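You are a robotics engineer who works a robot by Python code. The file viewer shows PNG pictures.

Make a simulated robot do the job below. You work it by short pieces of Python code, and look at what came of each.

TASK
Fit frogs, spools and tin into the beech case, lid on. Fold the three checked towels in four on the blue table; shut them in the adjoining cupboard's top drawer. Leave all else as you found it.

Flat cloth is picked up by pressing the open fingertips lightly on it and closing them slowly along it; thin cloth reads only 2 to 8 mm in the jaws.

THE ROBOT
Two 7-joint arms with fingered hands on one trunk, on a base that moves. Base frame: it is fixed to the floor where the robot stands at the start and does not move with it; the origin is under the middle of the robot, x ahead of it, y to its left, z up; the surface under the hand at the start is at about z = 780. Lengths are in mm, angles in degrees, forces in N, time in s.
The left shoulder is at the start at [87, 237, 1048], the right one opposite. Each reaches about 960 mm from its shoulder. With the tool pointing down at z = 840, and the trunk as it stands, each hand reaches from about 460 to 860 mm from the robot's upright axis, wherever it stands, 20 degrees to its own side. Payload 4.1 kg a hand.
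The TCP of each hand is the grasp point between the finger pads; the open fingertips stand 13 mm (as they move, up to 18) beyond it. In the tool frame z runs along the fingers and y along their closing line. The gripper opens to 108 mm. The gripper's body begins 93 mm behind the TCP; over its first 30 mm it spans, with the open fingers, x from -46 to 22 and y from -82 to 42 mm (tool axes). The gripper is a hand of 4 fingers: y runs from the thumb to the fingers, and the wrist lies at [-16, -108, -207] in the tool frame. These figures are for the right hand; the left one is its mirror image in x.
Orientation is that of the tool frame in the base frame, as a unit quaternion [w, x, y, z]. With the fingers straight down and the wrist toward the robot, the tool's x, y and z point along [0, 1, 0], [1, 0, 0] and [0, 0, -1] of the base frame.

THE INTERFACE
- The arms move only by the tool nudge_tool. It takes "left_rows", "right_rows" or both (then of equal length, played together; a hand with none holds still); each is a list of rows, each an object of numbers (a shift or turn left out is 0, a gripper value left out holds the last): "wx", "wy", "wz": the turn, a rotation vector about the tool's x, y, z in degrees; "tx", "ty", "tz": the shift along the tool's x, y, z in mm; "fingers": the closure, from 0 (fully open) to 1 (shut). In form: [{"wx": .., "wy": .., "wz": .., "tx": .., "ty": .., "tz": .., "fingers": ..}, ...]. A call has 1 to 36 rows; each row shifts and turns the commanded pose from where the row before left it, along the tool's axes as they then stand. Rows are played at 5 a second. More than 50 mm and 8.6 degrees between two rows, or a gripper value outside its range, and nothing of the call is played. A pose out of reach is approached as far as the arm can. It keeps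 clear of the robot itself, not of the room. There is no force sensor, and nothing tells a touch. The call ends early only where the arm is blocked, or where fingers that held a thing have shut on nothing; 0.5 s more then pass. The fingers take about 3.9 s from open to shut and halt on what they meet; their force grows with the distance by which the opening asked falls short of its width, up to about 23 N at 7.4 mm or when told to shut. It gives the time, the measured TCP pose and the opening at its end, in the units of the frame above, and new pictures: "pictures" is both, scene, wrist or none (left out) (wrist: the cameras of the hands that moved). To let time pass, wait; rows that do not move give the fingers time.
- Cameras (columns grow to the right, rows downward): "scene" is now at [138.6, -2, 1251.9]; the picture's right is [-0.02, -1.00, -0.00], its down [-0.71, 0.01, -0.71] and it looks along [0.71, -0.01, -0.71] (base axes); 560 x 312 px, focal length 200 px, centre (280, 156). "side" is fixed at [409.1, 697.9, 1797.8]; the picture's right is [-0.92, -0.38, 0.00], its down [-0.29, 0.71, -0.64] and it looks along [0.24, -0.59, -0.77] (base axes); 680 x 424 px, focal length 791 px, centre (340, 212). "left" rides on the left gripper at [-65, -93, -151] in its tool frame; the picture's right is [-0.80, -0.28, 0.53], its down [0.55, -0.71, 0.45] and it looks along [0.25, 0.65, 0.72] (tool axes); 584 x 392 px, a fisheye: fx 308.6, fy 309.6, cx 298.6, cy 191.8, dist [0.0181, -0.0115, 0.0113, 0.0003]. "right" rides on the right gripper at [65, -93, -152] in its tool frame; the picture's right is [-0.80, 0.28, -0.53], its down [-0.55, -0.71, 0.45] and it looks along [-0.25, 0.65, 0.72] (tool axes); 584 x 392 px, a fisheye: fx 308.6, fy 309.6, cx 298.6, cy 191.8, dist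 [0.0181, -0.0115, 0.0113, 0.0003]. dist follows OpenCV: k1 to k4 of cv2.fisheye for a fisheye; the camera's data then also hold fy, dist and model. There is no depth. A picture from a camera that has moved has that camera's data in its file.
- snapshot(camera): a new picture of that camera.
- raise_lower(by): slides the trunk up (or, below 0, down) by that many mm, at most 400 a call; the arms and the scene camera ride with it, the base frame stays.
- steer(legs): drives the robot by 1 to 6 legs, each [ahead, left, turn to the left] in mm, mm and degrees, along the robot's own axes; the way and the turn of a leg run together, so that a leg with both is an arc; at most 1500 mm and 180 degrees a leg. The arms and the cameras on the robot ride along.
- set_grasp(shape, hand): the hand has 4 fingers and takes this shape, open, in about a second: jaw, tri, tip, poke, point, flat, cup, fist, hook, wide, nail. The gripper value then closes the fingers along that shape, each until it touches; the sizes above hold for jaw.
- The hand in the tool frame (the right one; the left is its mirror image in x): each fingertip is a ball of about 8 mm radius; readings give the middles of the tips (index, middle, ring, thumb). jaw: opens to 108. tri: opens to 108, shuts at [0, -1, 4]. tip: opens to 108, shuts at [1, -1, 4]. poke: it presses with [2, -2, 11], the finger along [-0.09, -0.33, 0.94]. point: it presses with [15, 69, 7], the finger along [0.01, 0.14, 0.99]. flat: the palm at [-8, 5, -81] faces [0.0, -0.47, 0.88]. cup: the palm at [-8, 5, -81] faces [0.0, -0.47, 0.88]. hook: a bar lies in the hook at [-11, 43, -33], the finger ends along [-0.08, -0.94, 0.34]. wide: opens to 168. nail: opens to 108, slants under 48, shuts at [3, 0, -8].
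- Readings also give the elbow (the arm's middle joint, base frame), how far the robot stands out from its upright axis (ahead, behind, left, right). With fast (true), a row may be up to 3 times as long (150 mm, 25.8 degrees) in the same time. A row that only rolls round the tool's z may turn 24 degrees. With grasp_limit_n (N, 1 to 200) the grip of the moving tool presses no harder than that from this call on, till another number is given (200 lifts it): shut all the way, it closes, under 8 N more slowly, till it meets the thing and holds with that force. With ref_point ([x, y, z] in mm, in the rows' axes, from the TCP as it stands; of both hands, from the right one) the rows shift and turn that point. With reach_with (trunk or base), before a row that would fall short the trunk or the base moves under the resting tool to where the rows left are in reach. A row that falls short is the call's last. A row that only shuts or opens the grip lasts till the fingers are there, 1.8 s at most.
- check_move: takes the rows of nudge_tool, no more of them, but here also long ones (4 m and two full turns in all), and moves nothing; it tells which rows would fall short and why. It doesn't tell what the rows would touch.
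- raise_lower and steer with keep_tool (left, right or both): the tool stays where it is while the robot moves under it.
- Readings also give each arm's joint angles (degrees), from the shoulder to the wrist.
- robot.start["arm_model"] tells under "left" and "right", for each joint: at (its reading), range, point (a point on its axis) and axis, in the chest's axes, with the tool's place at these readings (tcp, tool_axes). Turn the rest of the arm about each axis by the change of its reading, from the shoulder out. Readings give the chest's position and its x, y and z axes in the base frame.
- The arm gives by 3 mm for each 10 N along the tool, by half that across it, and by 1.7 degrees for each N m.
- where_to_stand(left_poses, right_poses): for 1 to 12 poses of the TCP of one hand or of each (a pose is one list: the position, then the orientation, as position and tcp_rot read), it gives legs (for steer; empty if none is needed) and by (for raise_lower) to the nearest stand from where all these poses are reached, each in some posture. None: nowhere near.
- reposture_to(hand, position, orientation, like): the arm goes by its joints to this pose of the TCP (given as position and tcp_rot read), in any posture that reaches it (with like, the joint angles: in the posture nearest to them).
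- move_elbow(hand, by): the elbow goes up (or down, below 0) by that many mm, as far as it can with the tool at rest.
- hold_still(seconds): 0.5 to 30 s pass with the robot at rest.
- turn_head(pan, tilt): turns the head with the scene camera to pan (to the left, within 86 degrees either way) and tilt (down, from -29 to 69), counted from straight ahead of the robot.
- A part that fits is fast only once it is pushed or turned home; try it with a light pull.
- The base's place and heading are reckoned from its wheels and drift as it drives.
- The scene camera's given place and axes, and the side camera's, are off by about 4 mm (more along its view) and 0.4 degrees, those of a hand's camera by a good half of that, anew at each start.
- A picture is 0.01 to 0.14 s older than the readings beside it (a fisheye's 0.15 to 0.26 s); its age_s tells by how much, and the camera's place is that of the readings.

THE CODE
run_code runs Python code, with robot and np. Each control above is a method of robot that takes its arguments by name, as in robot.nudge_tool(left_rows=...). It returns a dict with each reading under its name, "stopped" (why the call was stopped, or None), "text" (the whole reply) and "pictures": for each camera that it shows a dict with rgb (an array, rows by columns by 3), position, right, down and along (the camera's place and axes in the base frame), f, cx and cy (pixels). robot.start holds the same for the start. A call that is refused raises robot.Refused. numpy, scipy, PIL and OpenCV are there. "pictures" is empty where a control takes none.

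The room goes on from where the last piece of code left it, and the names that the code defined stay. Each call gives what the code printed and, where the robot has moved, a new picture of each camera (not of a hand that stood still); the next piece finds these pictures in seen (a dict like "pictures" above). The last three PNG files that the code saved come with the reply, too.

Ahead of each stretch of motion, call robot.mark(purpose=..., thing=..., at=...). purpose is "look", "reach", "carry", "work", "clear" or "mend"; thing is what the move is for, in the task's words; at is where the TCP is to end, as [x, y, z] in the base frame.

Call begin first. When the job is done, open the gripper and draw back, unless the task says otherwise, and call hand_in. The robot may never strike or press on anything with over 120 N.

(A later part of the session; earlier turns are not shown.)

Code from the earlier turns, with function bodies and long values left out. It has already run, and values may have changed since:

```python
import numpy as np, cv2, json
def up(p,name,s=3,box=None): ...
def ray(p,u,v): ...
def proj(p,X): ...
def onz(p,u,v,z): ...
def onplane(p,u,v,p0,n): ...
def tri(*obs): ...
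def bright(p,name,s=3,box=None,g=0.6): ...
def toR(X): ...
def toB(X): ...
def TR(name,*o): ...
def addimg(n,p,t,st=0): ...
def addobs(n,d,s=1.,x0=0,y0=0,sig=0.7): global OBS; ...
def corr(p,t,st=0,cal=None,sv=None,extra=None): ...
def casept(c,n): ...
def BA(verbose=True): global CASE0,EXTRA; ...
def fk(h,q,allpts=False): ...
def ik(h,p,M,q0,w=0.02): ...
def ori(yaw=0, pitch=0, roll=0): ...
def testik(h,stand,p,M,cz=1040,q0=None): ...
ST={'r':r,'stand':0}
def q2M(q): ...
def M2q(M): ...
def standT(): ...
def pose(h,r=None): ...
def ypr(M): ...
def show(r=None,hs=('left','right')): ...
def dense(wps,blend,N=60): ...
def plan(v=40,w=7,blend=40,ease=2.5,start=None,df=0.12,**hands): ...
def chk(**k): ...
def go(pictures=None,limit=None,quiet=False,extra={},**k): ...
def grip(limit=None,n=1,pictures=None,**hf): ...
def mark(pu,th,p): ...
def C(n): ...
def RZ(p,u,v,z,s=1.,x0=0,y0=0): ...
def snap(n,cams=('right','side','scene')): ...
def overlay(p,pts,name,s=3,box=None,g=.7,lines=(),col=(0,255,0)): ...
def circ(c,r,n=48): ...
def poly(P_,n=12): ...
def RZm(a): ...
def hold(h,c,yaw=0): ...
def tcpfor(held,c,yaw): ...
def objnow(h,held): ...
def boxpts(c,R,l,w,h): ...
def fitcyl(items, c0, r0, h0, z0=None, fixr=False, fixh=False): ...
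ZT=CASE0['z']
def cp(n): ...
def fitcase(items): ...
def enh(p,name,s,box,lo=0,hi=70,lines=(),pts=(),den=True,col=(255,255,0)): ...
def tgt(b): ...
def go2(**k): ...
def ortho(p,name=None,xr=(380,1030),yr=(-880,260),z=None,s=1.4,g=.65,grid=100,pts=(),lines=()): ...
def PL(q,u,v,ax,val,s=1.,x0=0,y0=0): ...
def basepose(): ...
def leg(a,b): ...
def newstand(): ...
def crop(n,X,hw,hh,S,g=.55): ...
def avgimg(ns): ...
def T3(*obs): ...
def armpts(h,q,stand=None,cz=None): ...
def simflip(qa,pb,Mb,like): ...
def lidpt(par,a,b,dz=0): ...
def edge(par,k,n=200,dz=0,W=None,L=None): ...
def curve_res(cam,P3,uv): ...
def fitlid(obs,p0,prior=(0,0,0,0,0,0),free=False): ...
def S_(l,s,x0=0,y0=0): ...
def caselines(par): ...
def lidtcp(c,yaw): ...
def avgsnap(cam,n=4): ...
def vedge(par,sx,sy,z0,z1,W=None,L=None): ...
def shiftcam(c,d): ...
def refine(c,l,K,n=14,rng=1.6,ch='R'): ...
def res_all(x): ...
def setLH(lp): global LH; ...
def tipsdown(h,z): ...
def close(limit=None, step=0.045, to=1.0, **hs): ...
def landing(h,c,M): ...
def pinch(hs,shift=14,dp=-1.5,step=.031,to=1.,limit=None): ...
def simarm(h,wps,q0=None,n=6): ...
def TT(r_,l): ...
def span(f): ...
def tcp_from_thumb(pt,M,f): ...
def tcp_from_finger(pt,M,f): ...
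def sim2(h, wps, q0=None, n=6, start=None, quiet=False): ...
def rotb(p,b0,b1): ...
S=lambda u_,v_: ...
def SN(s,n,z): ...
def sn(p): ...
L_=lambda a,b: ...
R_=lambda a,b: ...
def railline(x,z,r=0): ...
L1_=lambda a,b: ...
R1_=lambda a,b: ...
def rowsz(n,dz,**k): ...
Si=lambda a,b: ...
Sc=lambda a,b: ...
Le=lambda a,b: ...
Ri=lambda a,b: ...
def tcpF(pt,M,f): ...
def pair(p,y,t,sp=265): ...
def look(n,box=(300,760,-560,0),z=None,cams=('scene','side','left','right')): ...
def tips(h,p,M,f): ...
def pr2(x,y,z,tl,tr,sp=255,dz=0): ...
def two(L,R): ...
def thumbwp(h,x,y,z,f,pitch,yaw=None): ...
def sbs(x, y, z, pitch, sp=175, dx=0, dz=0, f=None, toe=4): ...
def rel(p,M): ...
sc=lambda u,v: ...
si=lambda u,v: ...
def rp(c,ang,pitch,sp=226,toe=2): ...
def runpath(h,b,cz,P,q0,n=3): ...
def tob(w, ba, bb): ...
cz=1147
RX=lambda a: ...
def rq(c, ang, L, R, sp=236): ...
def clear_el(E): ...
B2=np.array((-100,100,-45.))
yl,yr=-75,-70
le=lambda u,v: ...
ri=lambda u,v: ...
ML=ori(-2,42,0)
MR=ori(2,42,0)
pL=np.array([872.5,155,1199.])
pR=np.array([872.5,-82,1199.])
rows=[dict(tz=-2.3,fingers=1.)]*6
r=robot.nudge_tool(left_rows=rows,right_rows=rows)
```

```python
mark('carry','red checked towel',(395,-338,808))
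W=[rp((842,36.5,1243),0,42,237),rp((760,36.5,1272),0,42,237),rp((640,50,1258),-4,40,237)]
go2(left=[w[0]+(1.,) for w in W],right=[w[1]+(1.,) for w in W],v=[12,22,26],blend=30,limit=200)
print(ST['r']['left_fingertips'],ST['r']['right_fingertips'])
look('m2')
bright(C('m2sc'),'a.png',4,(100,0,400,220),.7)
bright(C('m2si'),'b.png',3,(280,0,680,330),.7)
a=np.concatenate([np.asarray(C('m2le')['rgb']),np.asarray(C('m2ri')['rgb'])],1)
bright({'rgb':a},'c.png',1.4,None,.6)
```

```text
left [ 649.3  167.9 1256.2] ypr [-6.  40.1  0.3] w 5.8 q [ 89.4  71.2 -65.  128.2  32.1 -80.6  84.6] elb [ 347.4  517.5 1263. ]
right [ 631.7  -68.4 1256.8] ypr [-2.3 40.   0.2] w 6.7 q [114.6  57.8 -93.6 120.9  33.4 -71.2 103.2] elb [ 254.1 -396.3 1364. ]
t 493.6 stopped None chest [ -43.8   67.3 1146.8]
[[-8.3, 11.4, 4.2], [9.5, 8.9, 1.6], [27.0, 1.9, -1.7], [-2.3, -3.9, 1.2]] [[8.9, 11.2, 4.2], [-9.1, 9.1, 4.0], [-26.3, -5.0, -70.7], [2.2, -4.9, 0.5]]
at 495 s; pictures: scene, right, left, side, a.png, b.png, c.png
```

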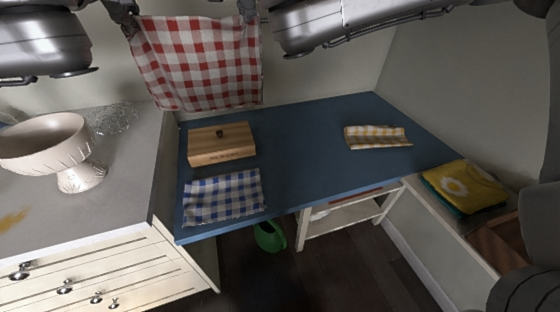

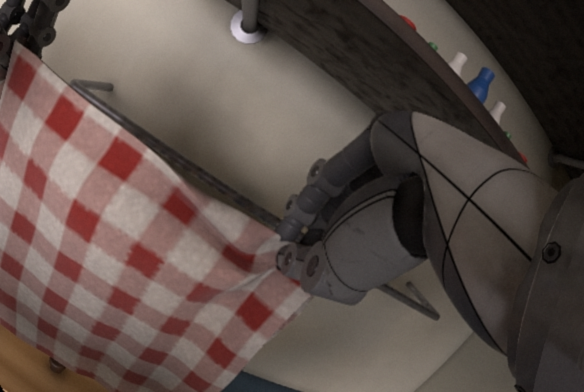

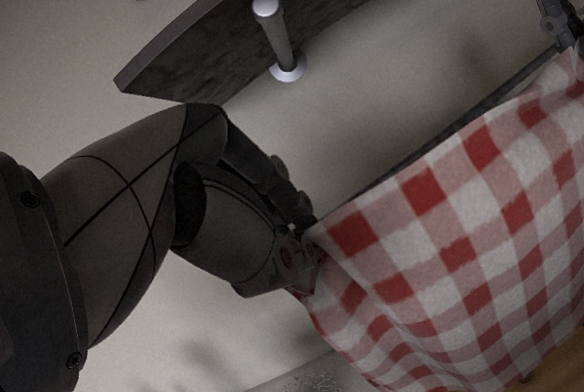

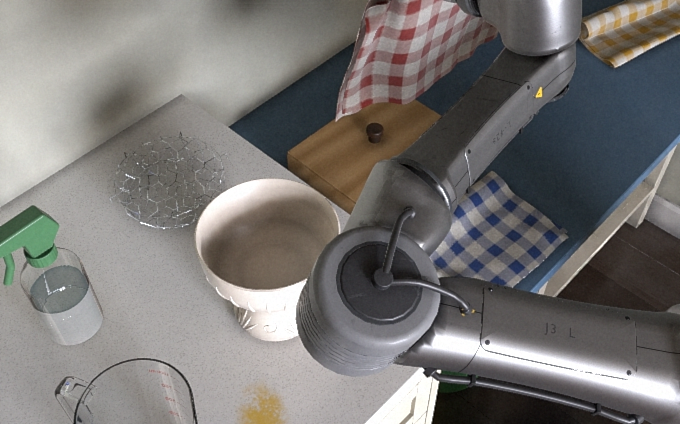

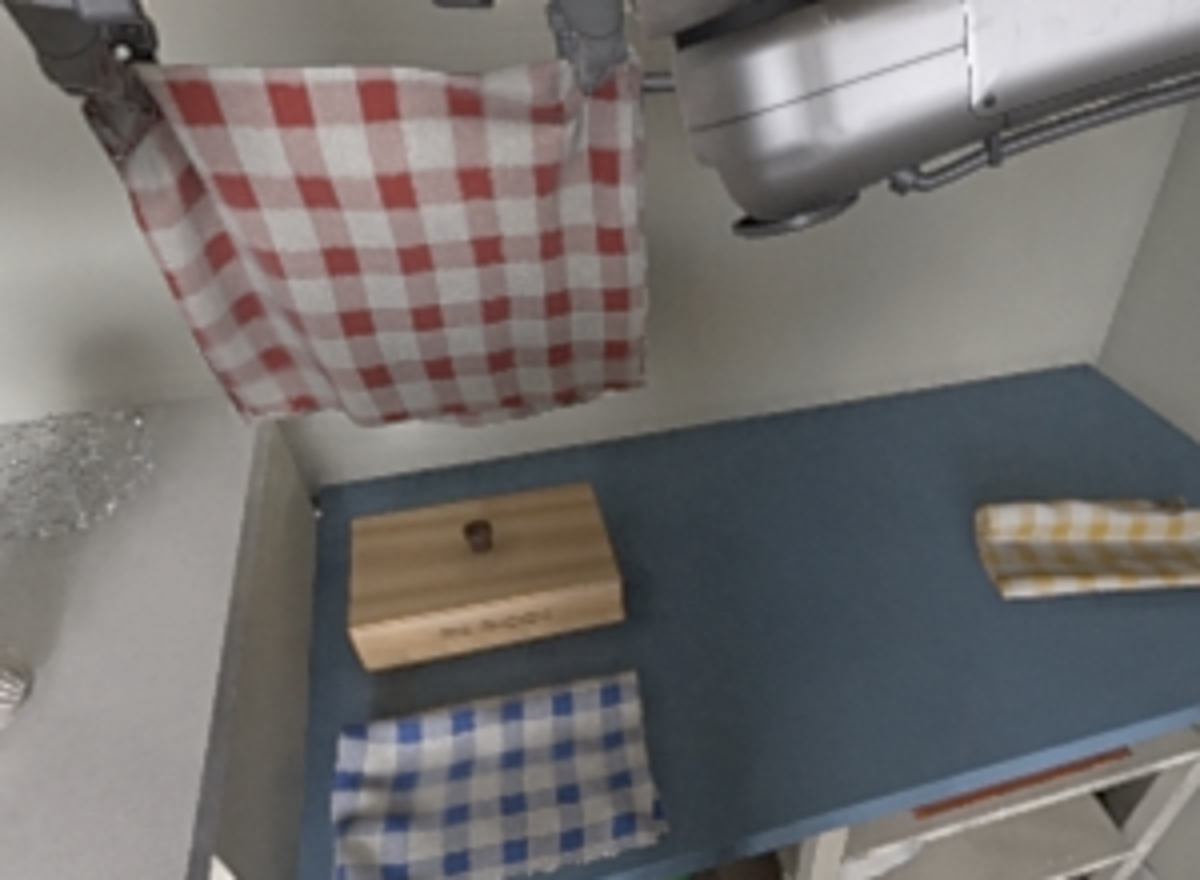

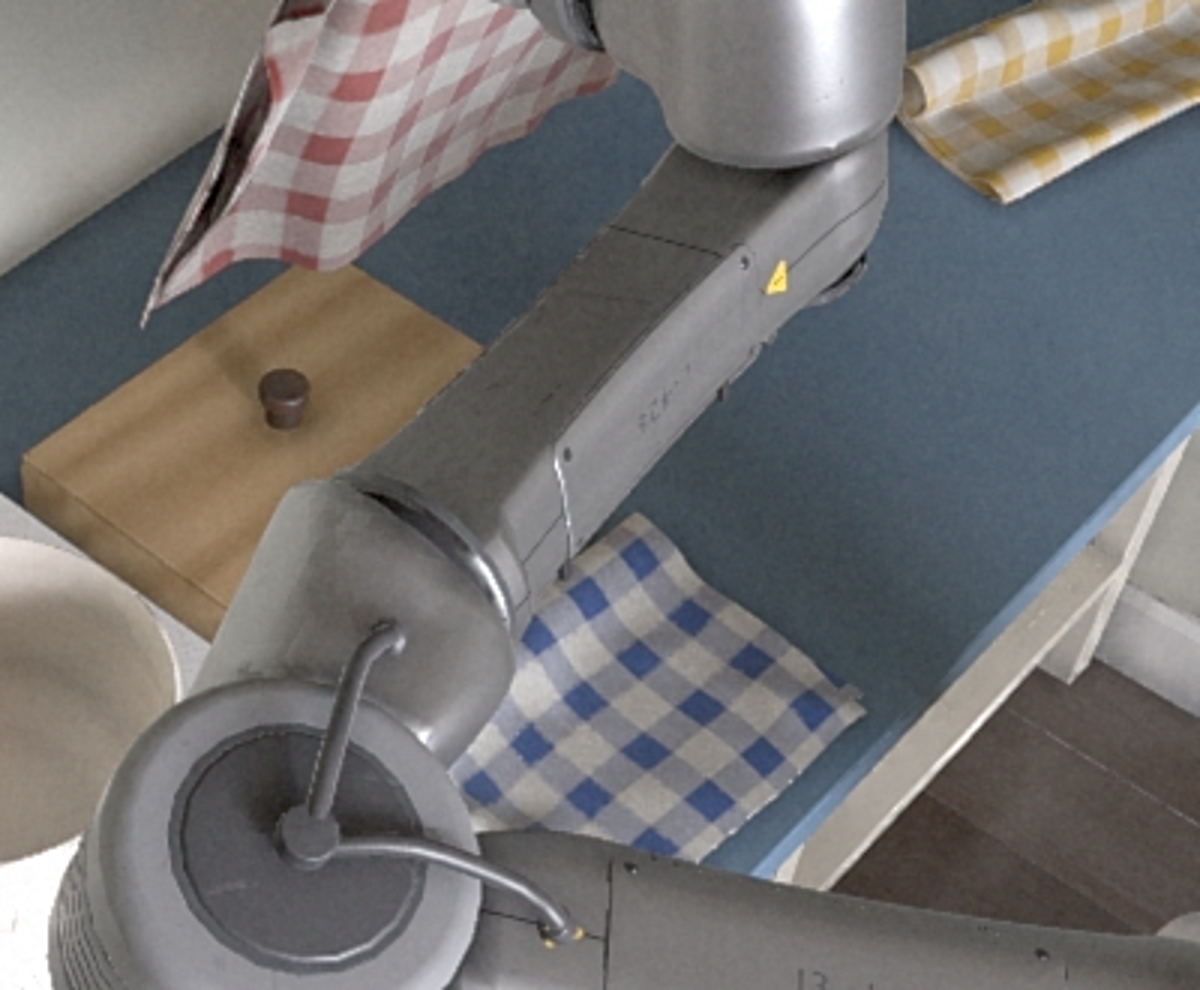

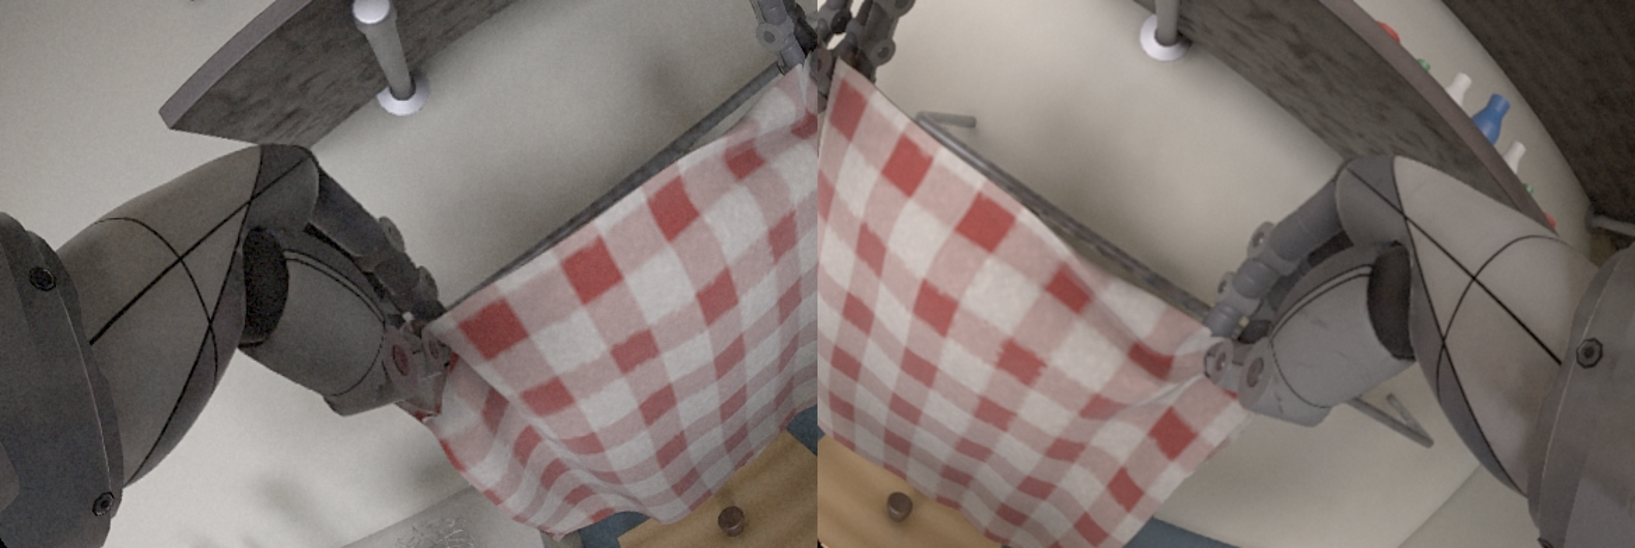

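```python
print('hem L',T3(('m2sc',245,420,4,100,0),('m2si',145,325,3,280,0)),'hem R',T3(('m2sc',643,386,4,100,0),('m2si',612,85,3,280,0)))
b=basepose()
st=[rq((511,-45,1075),-90,(yl,18,3),(yr,12,24),237),rq((511,-200,930),-90,(yl,10,12),(yr,8,28),237),rq((511,-338,808),-90,(yl,8,22),(yr,6,28),237)]
for i,h in enumerate(('left','right')):
    sim2(h,[(B2,cz)+tob(pose(h),b,B2)]+[(B2,cz)+w[i] for w in st])
r=robot.steer(legs=[leg(b,B2)]);ST['r']=r;newstand(); print(basepose(),r['stopped']); show()
```

```text
hem L (array([ 725.6,  205.6, 1029.7]), [2.7, 2.7]) hem R (array([ 677.1,  -96.6, 1031.1]), [1.9, 1.9])
left [ 516. -243. 1256.] q [ 88.  71. -66. 127.  31. -80.  85.] e 0.0 el [ 502.  219. 1260.] wr [ 369.  -84. 1345.]
left [ 630.  -45. 1075.] q [ 73. 101. -70. 117. 101. -33.   4.] e 0.0 el [ 435.  412. 1265.] wr [ 602.  112. 1247.]
left [ 630. -200.  930.] q [ 75.  69. -79.  99.  78. -45.  21.] e 0.0 el [ 513.  227. 1189.] wr [ 608. -100. 1140.]
left [ 630. -338.  808.] q [ 77.  35. -84.  56.  83. -52.   8.] e 0.0 el [ 464.   18. 1111.] wr [ 610. -284. 1035.]
right [ 360. -420. 1257.] q [114.  57. -94. 120.  33. -71. 103.] e 0.0 el [-120. -453. 1363.] wr [ 182. -296. 1346.]
right [ 392.  -45. 1075.] q [118.  11. -77. 102.  91. -93. 144.] e 0.0 el [ 121. -268. 1335.] wr [ 326.    5. 1294.]
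right [ 392. -200.  930.] q [ 98.  24. -89. 107.  75. -77. 135.] e 0.0 el [  72. -394. 1232.] wr [ 331. -181. 1155.]
right [ 392. -338.  808.] q [ 86.  29. -97.  94.  67. -64. 119.] e 0.0 el [  30. -437. 1152.] wr [ 333. -327. 1034.]
[-96.8  91.9 -44.6] None
left [ 522.6 -245.2 1256.5] ypr [-42.7  40.1   0.5] w 5.8 q [ 89.4  71.3 -65.  128.2  32.2 -80.6  84.5] elb [ 489.4  216.1 1264. ]
right [ 366.9 -424.3 1256.9] ypr [-39.1  39.9   0.1] w 6.1 q [114.7  57.8 -93.6 120.9  33.5 -71.3 103.2] elb [-131.3 -461.7 1365. ]
t 501.0 stopped None chest [ -93.2   88.3 1146.8]
at 501 s; pictures: scene, right, left, side
```

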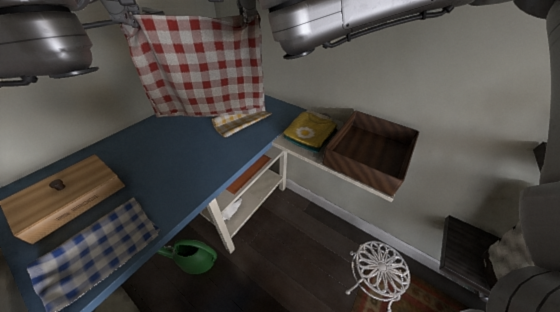

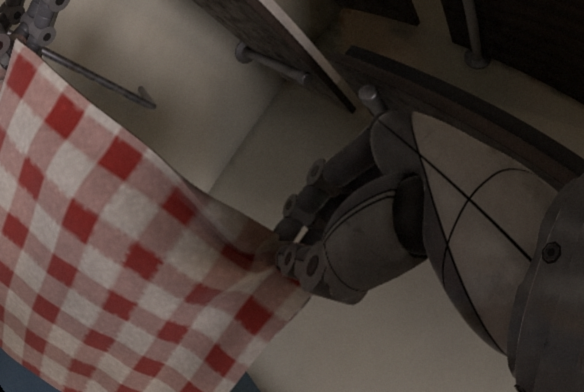

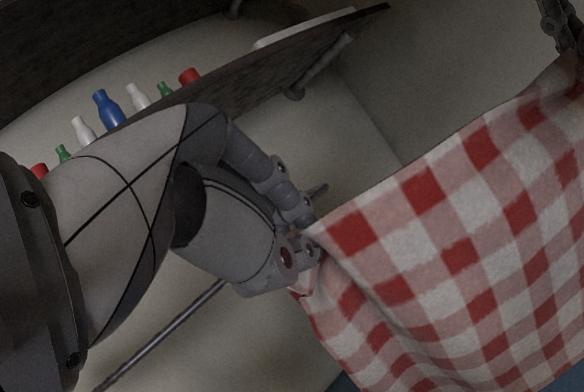

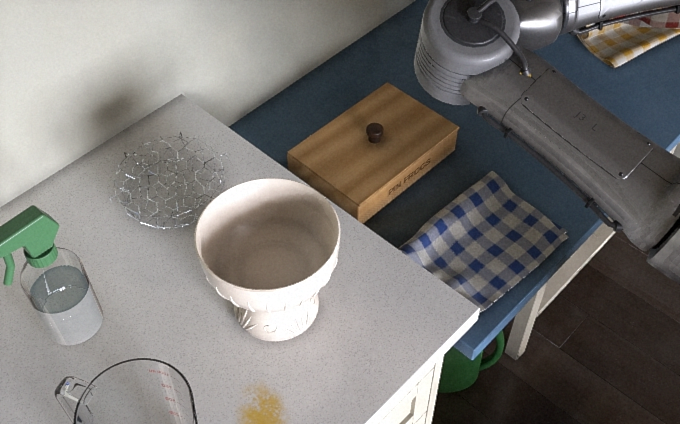

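```python
look('m3',cams=('scene',))
ortho(C('m3sc'),'a.png',(320,760),(-620,260),ZT,1.5,.7,50)
st=[rq((520,-150,1150),-75,(-65,20,8),(-60,22,16),237),rq((511,-62,1062),-90,(yl,6,16),(yr,10,26),237),rq((511,-200,930),-90,(yl,6,18),(yr,8,28),237),rq((511,-338,808),-90,(yl,6,26),(yr,6,30),237)]
for i,h in enumerate(('left','right')): simarm(h,[w[i] for w in st])
```

```text
left [ 634. -119. 1150.] q [ 82.  90. -66. 114.  83. -50.  29.] e 0.0 el [ 473.  342. 1265.] wr [ 576.   20. 1329.]
left [ 630.  -62. 1062.] q [ 81.  87. -70. 108.  96. -65.   9.] e 0.0 el [ 482.  326. 1257.] wr [ 612.    8. 1285.]
left [ 630. -200.  930.] q [ 77.  65. -77.  95.  82. -58.  17.] e 0.0 el [ 516.  192. 1186.] wr [ 612. -137. 1155.]
left [ 630. -338.  808.] q [ 77.  31. -81.  50.  83. -59.   4.] e 0.0 el [ 453.  -10. 1106.] wr [ 612. -307. 1039.]
right [ 406. -181. 1150.] q [121.  24. -83. 109.  77. -94. 129.] e 0.0 el [  70. -331. 1375.] wr [ 303.  -82. 1336.]
right [ 392.  -62. 1062.] q [115.  13. -77. 104.  90. -91. 144.] e 0.0 el [ 122. -300. 1319.] wr [ 329.  -28. 1285.]
right [ 392. -200.  930.] q [ 98.  24. -89. 108.  75. -79. 136.] e 0.0 el [  78. -402. 1229.] wr [ 331. -181. 1155.]
right [ 392. -338.  808.] q [ 85.  30. -96.  95.  68. -64. 119.] e 0.0 el [  30. -449. 1148.] wr [ 333. -335. 1034.]
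at 503 s; pictures: a.png
```

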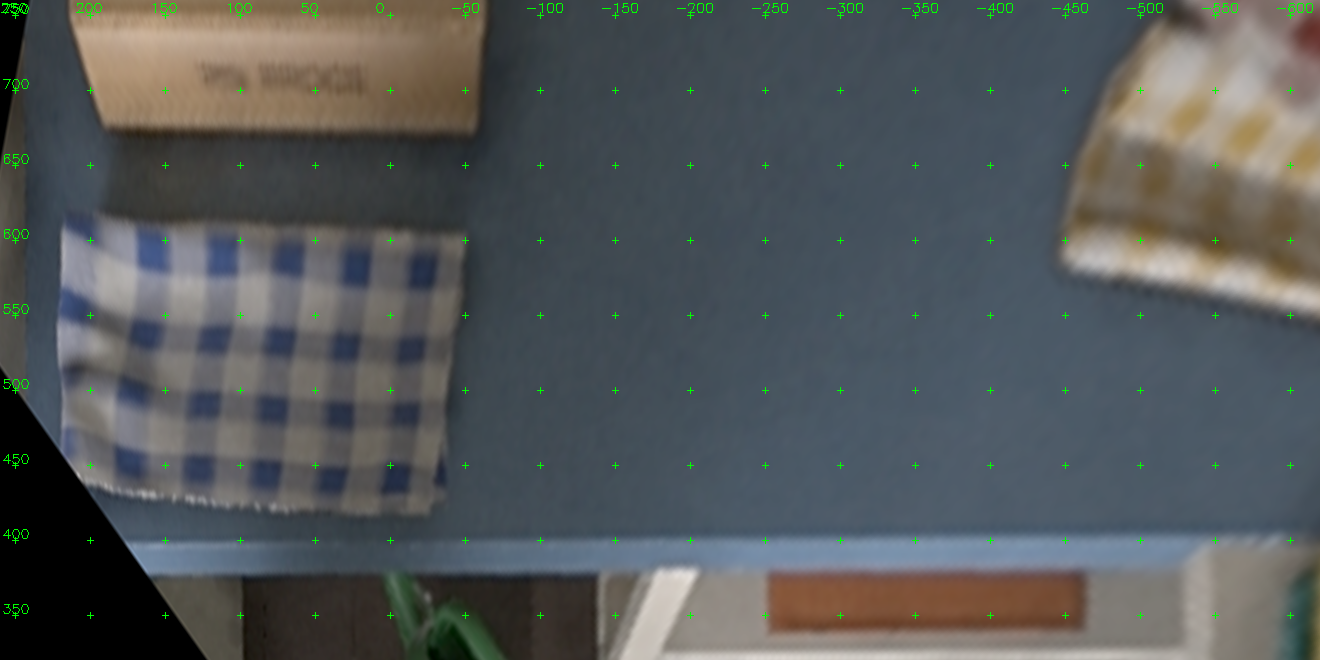

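```python
st=[rq((500,-190,1170),-70,(-62,22,6),(-57,24,14),238),rq((513,-85,1055),-90,(yl,6,16),(yr,10,26),239)]
go2(left=[w[0] for w in st],right=[w[1] for w in st],v=[28,22],w=6,blend=40)
look('m4')
bright(C('m4sc'),'a.png',4,(50,50,350,290),.7)
bright(C('m4si'),'b.png',3,(330,0,680,330),.7)
a=np.concatenate([np.asarray(C('m4le')['rgb']),np.asarray(C('m4ri')['rgb'])],1)
bright({'rgb':a},'c.png',1.4,None,.6)
```

```text
left [ 633.1  -84.2 1054.5] ypr [-75.1  -9.4   4.4] w 5.4 q [ 83.3  85.1 -70.7 107.2  94.7 -65.5  10.4] elb [ 473.2  308.3 1256. ]
right [ 393.6  -84.3 1054.4] ypr [-69.4 -14.5   8.9] w 5.8 q [113.4  15.8 -76.7 106.5  88.1 -90.6 143. ] elb [  98.6 -319.7 1314. ]
t 506.9 stopped None chest [ -91.9   90.  1146.5]
at 508 s; pictures: scene, right, left, side, a.png, b.png, c.png
```

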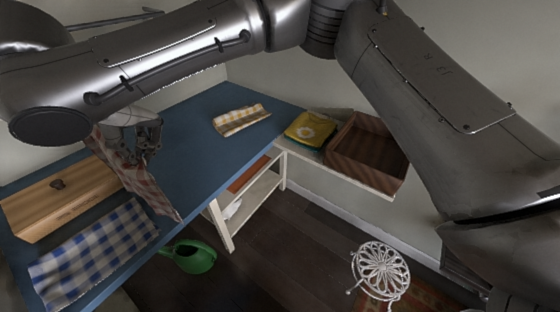

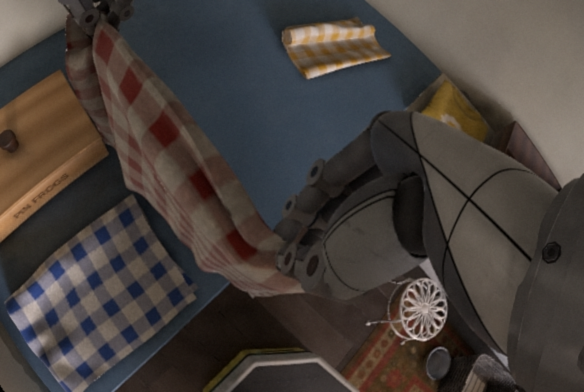

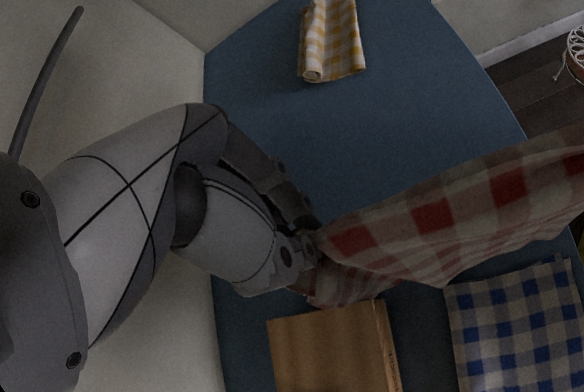

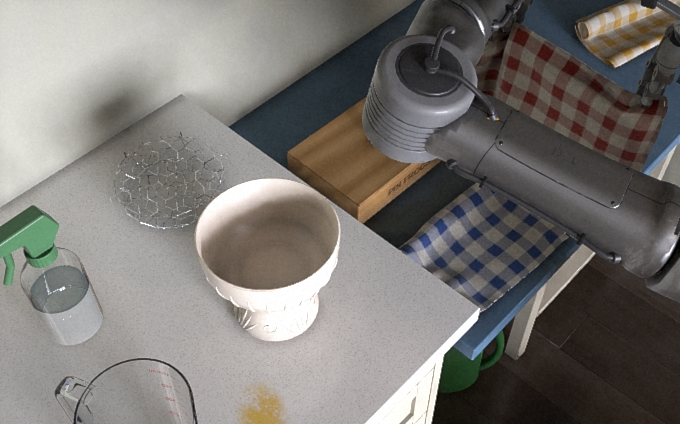

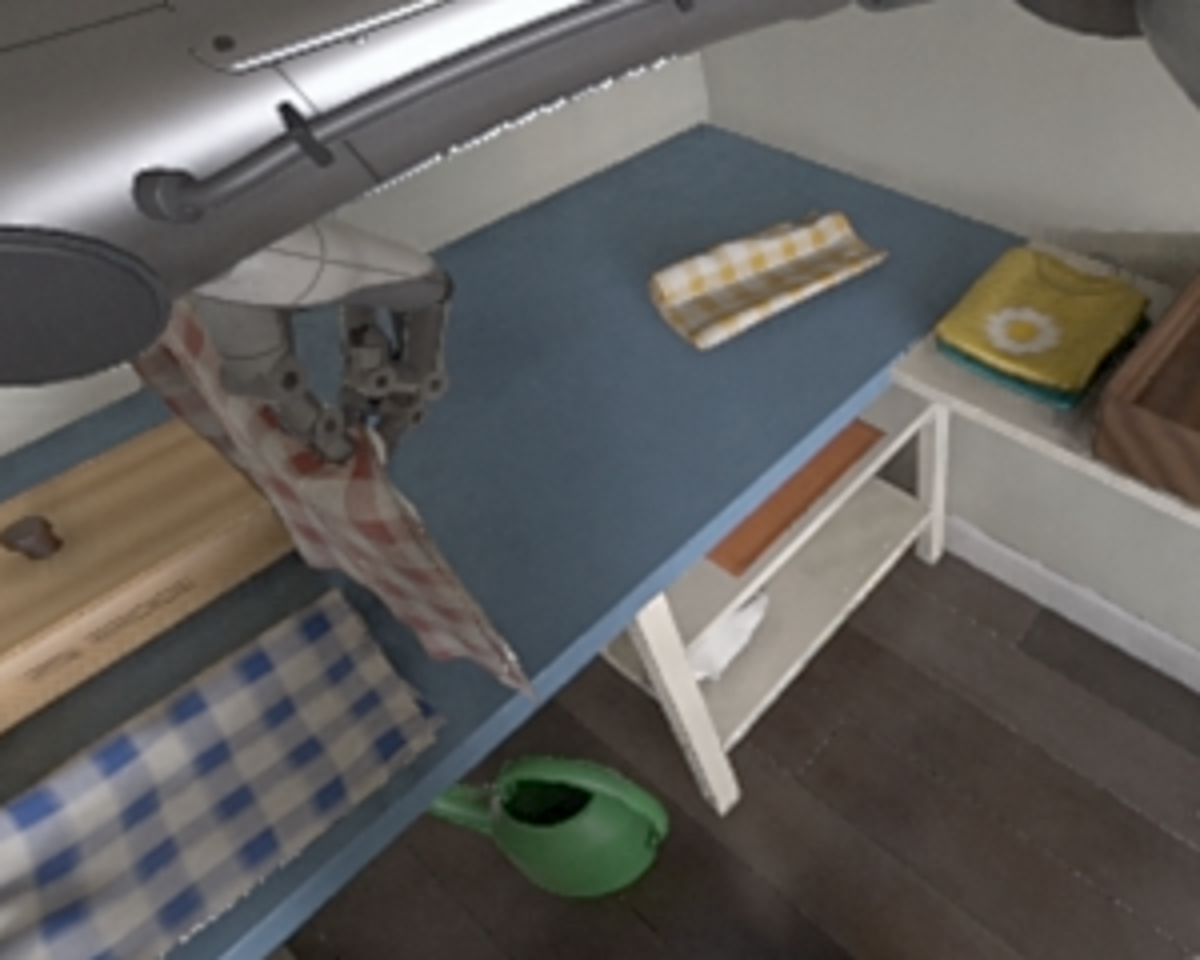

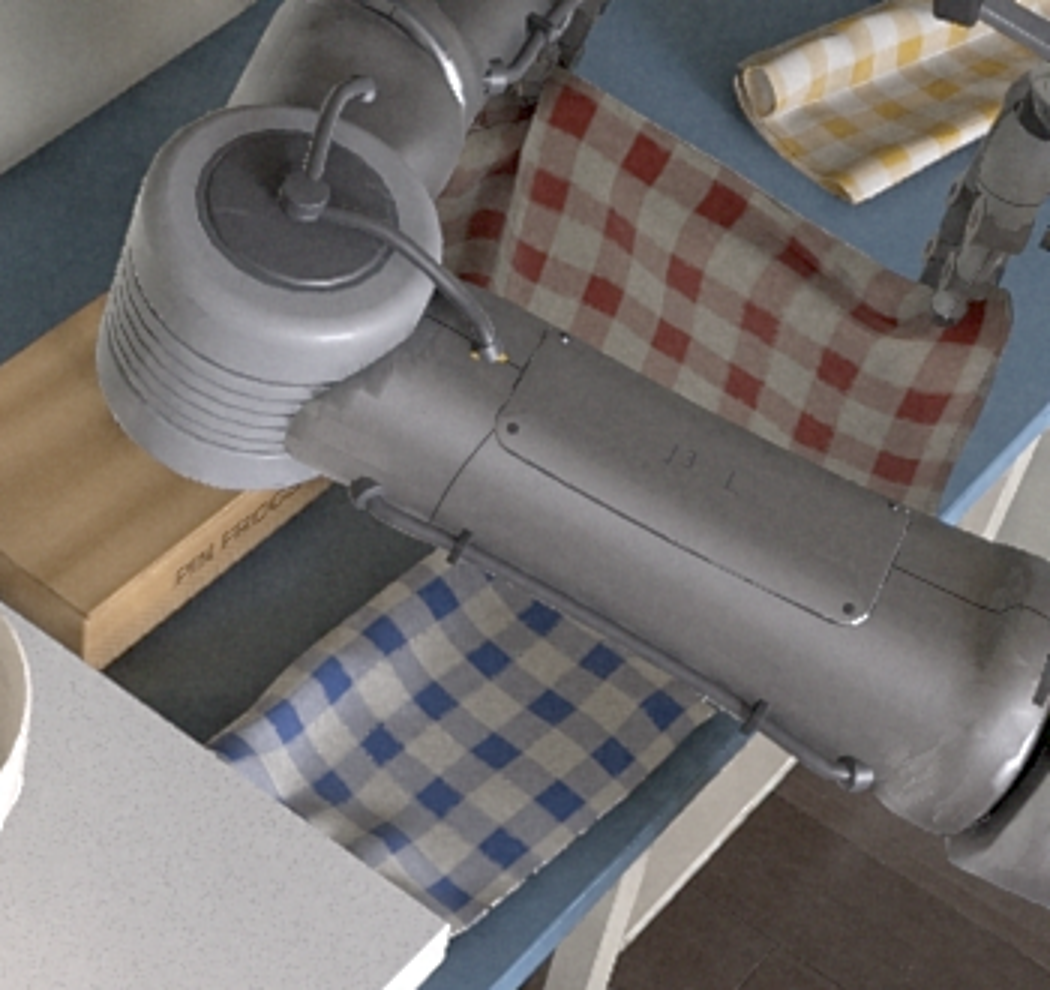

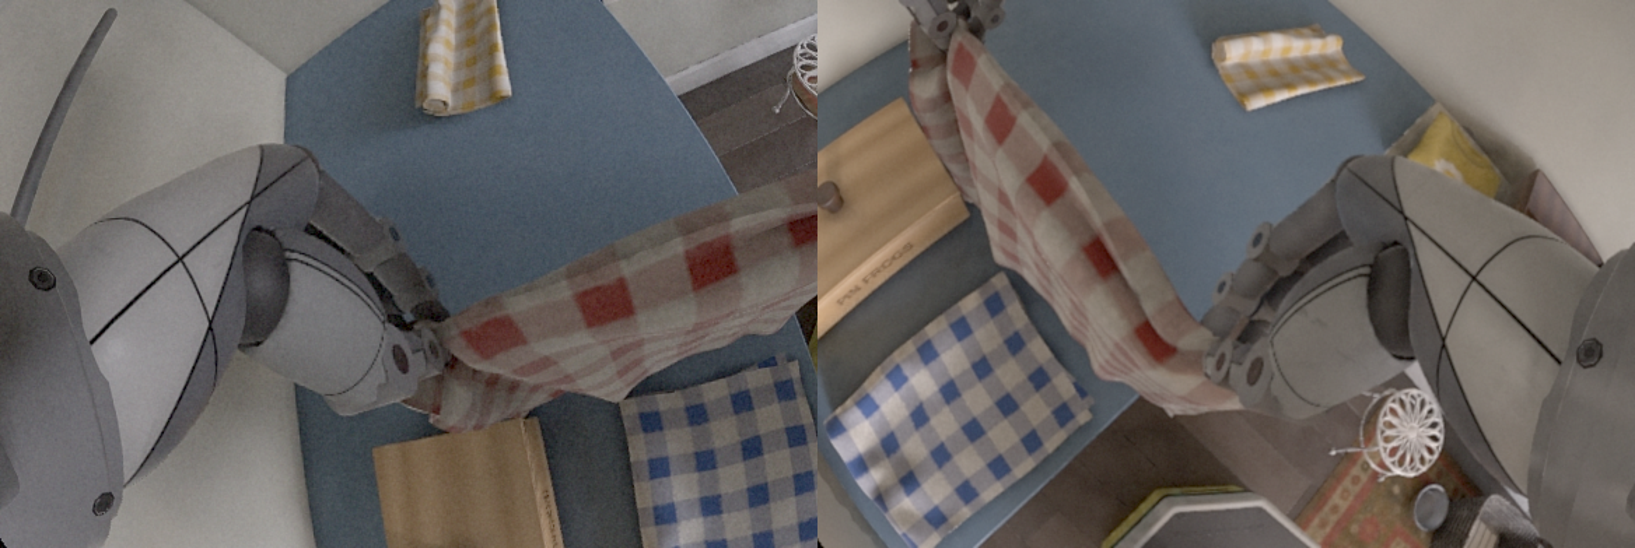

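```python
print('near',T3(('m4sc',532,694,4,50,50),('m4ri',1172-817.6,415,1.4,0,0)))
print('mid',T3(('m4sc',432,657,4,50,50),('m4ri',1095-817.6,376,1.4,0,0)),T3(('m4sc',312,565,4,50,50),('m4ri',997-817.6,258,1.4,0,0),('m4le',622,404,1.4,0,0)))
bright(C('m4sc'),'a.png',10,(110,160,200,235),.6)
bright(C('m4le'),'b.png',6,(280,220,460,330),.5)
```

```text
near (array([366.7, -82.2, 817.5]), [0.1, 0.1])
mid (array([442.7, -55. , 826.3]), [2.0, 2.0]) (array([583.5, -49.4, 837. ]), [3.1, 4.4, 2.6])
at 508 s; pictures: a.png, b.png
```

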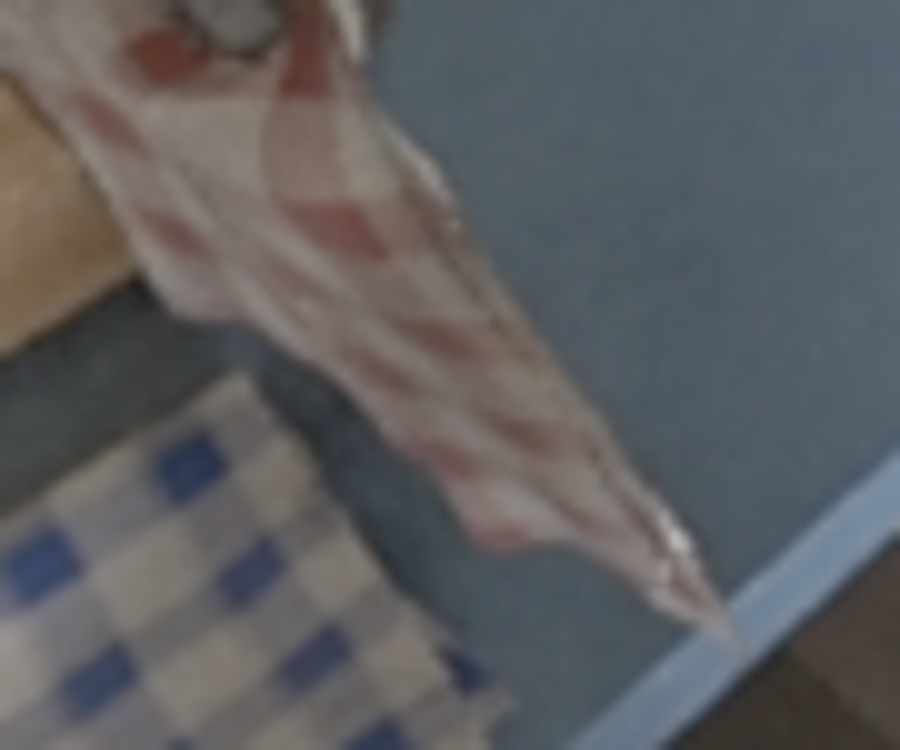

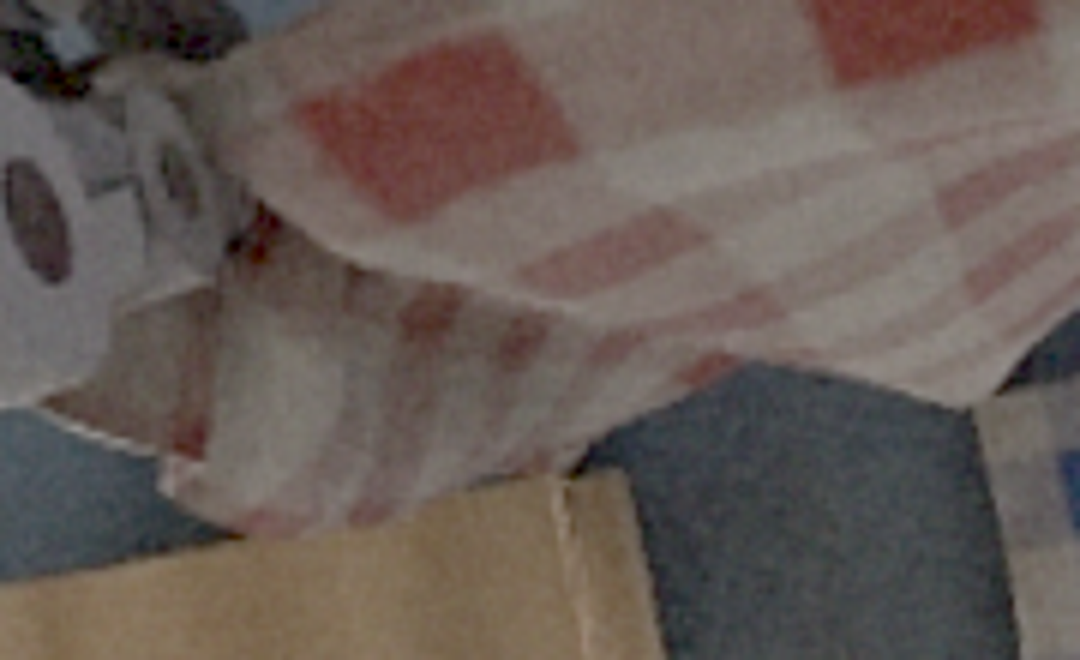

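```python
st=[rq((510,-96,1022),-90,(yl,6,16),(yr,10,26),239),rq((509,-172,972),-90,(yl,6,18),(yr,9,27),239),rq((509,-277,865),-90,(yl,6,23),(yr,7,29),239),rq((509,-340,809),-90,(yl,6,28),(yr,6,31),239)]
go2(left=[w[0] for w in st],right=[w[1] for w in st],v=[16,20,20,14],blend=20)
look('m5')
bright(C('m5sc'),'a.png',4,(50,50,350,290),.7)
bright(C('m5si'),'b.png',3,(330,0,680,330),.7)
a=np.concatenate([np.asarray(C('m5le')['rgb']),np.asarray(C('m5ri')['rgb'])],1)
bright({'rgb':a},'c.png',1.4,None,.6)
```

```text
left [ 627.7 -340.9  809.4] ypr [-73.9 -21.3   7.4] w 5.1 q [ 79.4  30.6 -82.7  50.   84.1 -61.6   4.5] elb [ 437.8  -15.4 1116. ]
right [ 388.8 -341.2  809.3] ypr [-68.4 -22.7  11.1] w 5.8 q [ 84.8  31.7 -94.2  97.   67.3 -64.2 119.8] elb [   7.4 -456.  1148. ]
t 513.4 stopped None chest [ -92.4   87.  1145.9]
at 514 s; pictures: scene, right, left, side, a.png, b.png, c.png
```

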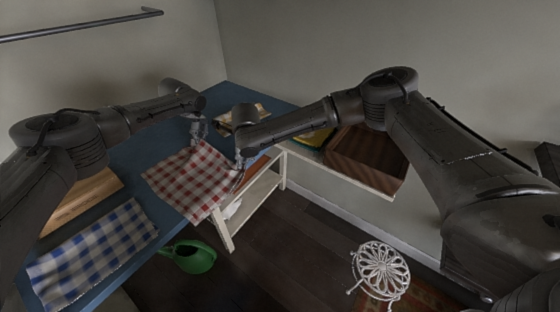

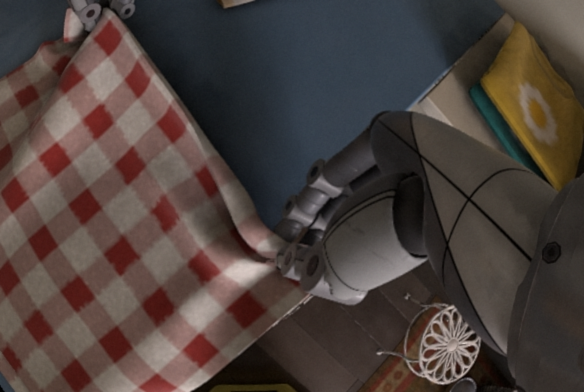

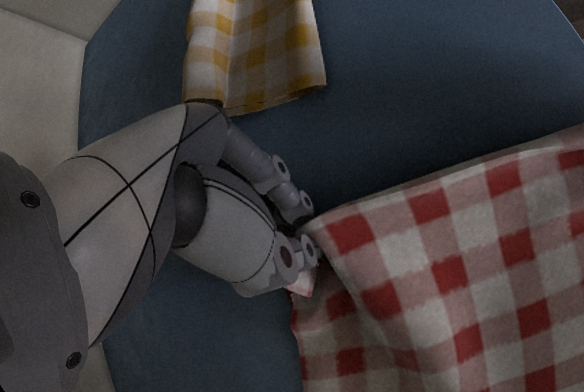

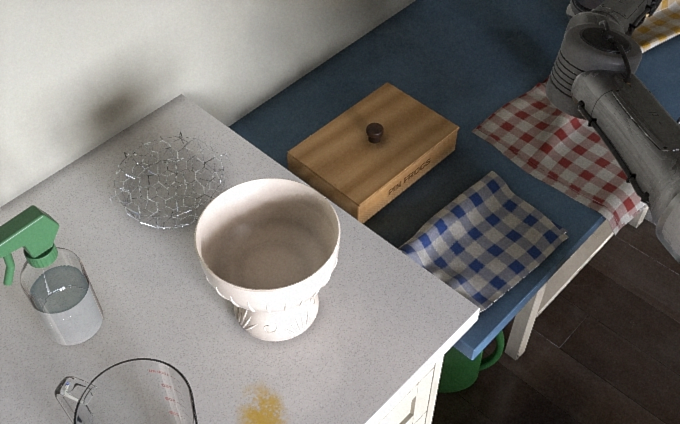

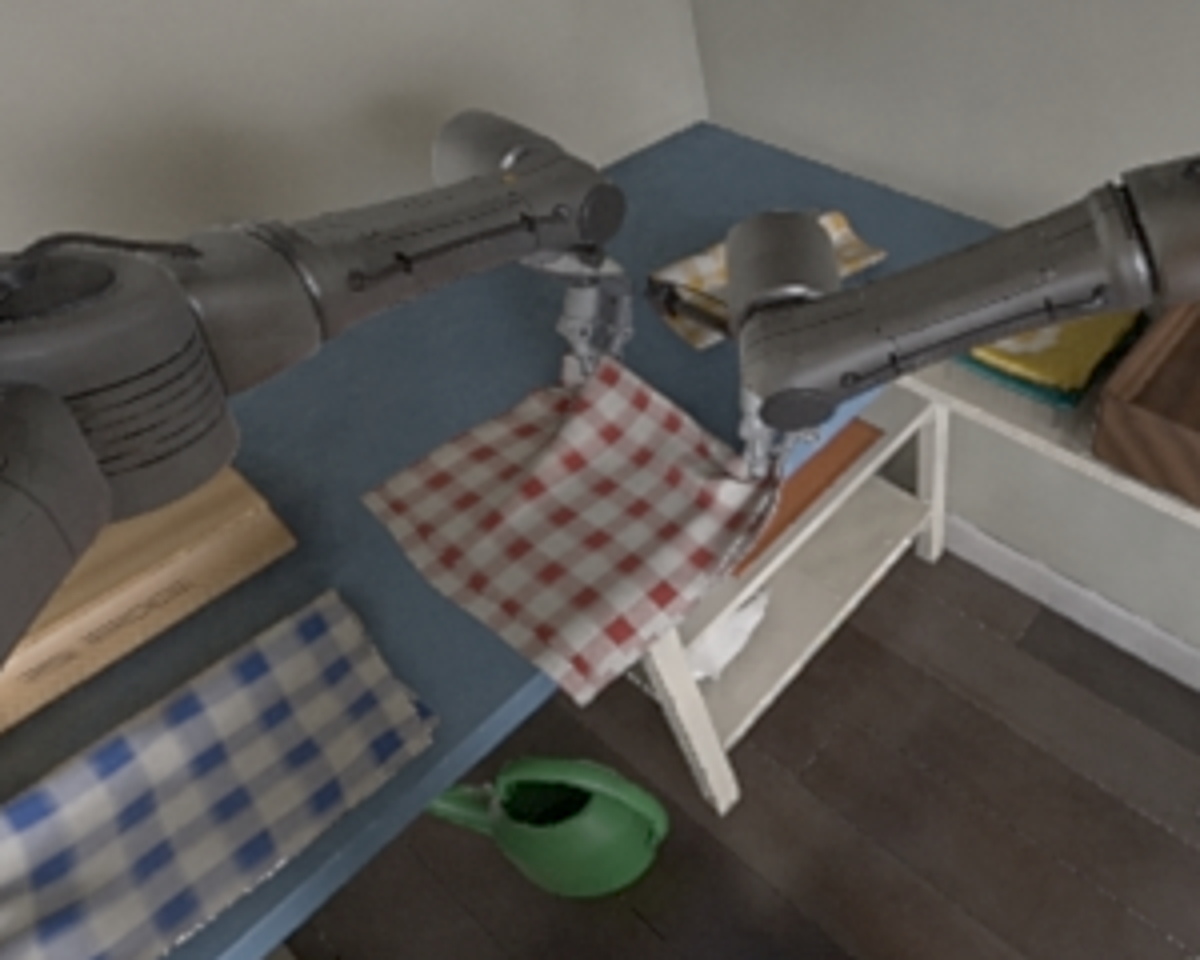

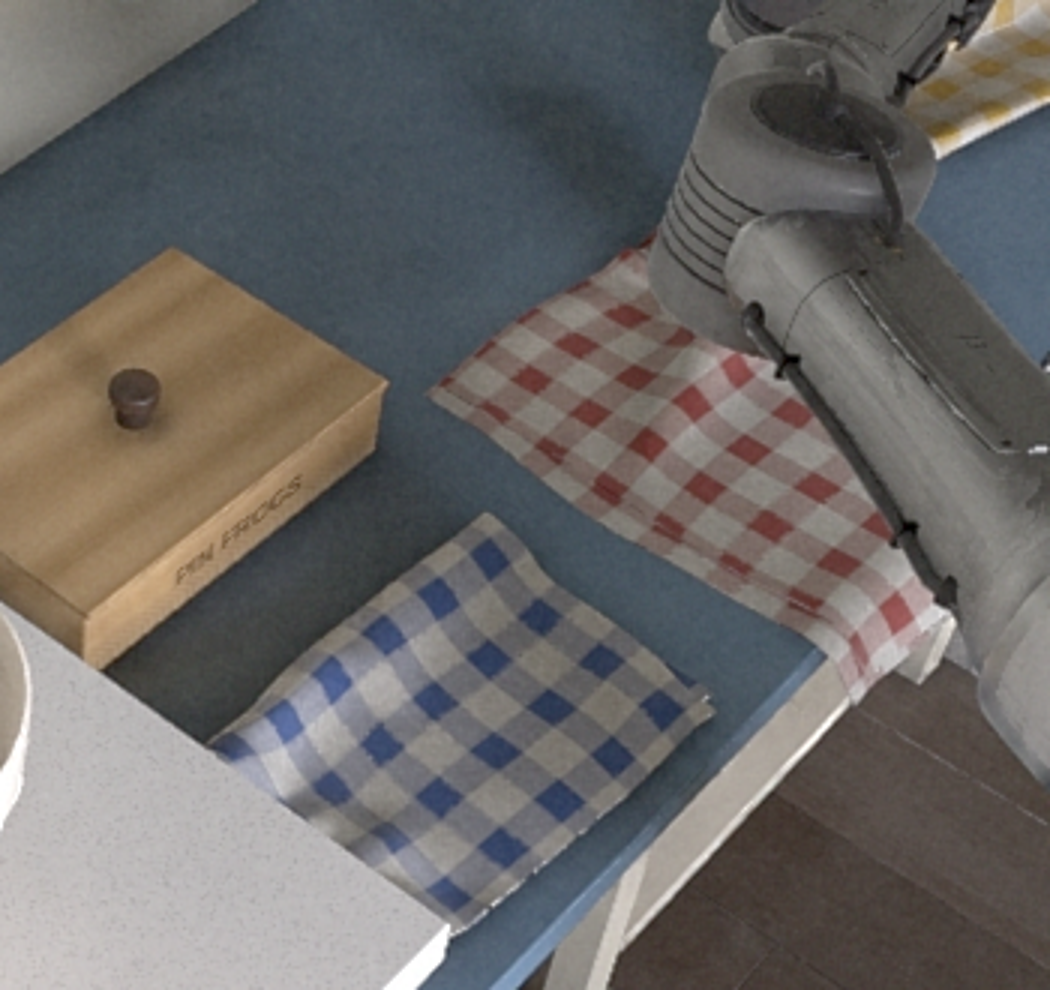

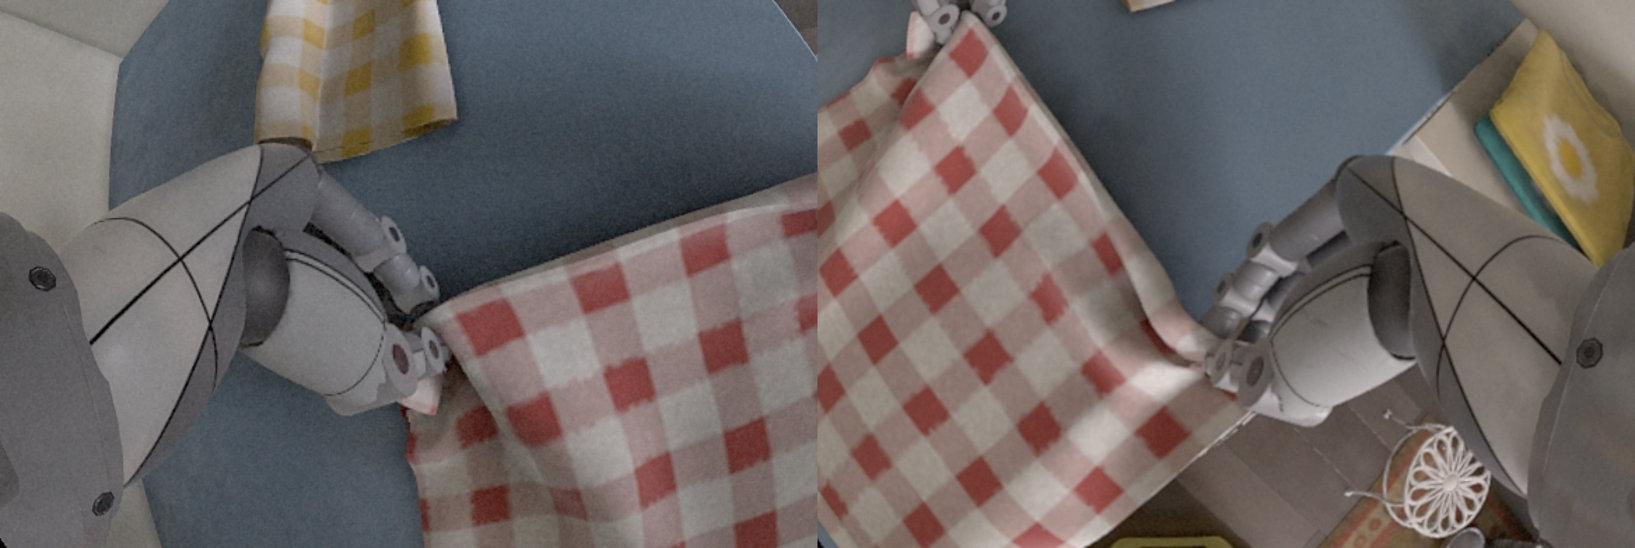

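```python
mark('clear','red checked towel',(385,-365,885))
pl,Ml=pose('left');pr,Mr=pose('right')
go2(left=[(pl+[0,-3,2],Ml,.84),(pl+[0,-16,14],Ml,.74),(pl+[-12,-22,80],RX(15)@ori(-66,12,0),.6)],
    right=[(pr+[0,-3,2],Mr,.84),(pr+[0,-16,14],Mr,.74),(pr+[-4,-24,80],RX(20)@ori(-60,12,0),.6)],v=[8,12,30],df=.06,blend=8,ease=1.5)
look('m6')
bright(C('m6sc'),'a.png',6,(110,90,310,250),.7)
bright(C('m6si'),'b.png',4,(420,20,680,270),.7)
a=np.concatenate([np.asarray(C('m6le')['rgb']),np.asarray(C('m6ri')['rgb'])],1)
bright({'rgb':a},'c.png',1.4,None,.6)
```

```text
left [ 616.5 -363.4  889.1] ypr [-66.5  -1.6   5.9] w 41.3 q [ 80.2  45.3 -83.4  78.3  65.4 -49.3  36.9] elb [ 480.3   65.5 1154. ]
right [ 385.  -365.9  889.2] ypr [-60.5  -5.9  10. ] w 39.4 q [ 91.6  37.1 -96.8 107.6  54.5 -69.2 121.4] elb [ -11.2 -466.1 1204. ]
t 516.0 stopped None chest [ -92.3   87.2 1146.9]
at 516 s; pictures: scene, right, left, side, a.png, b.png, c.png
```

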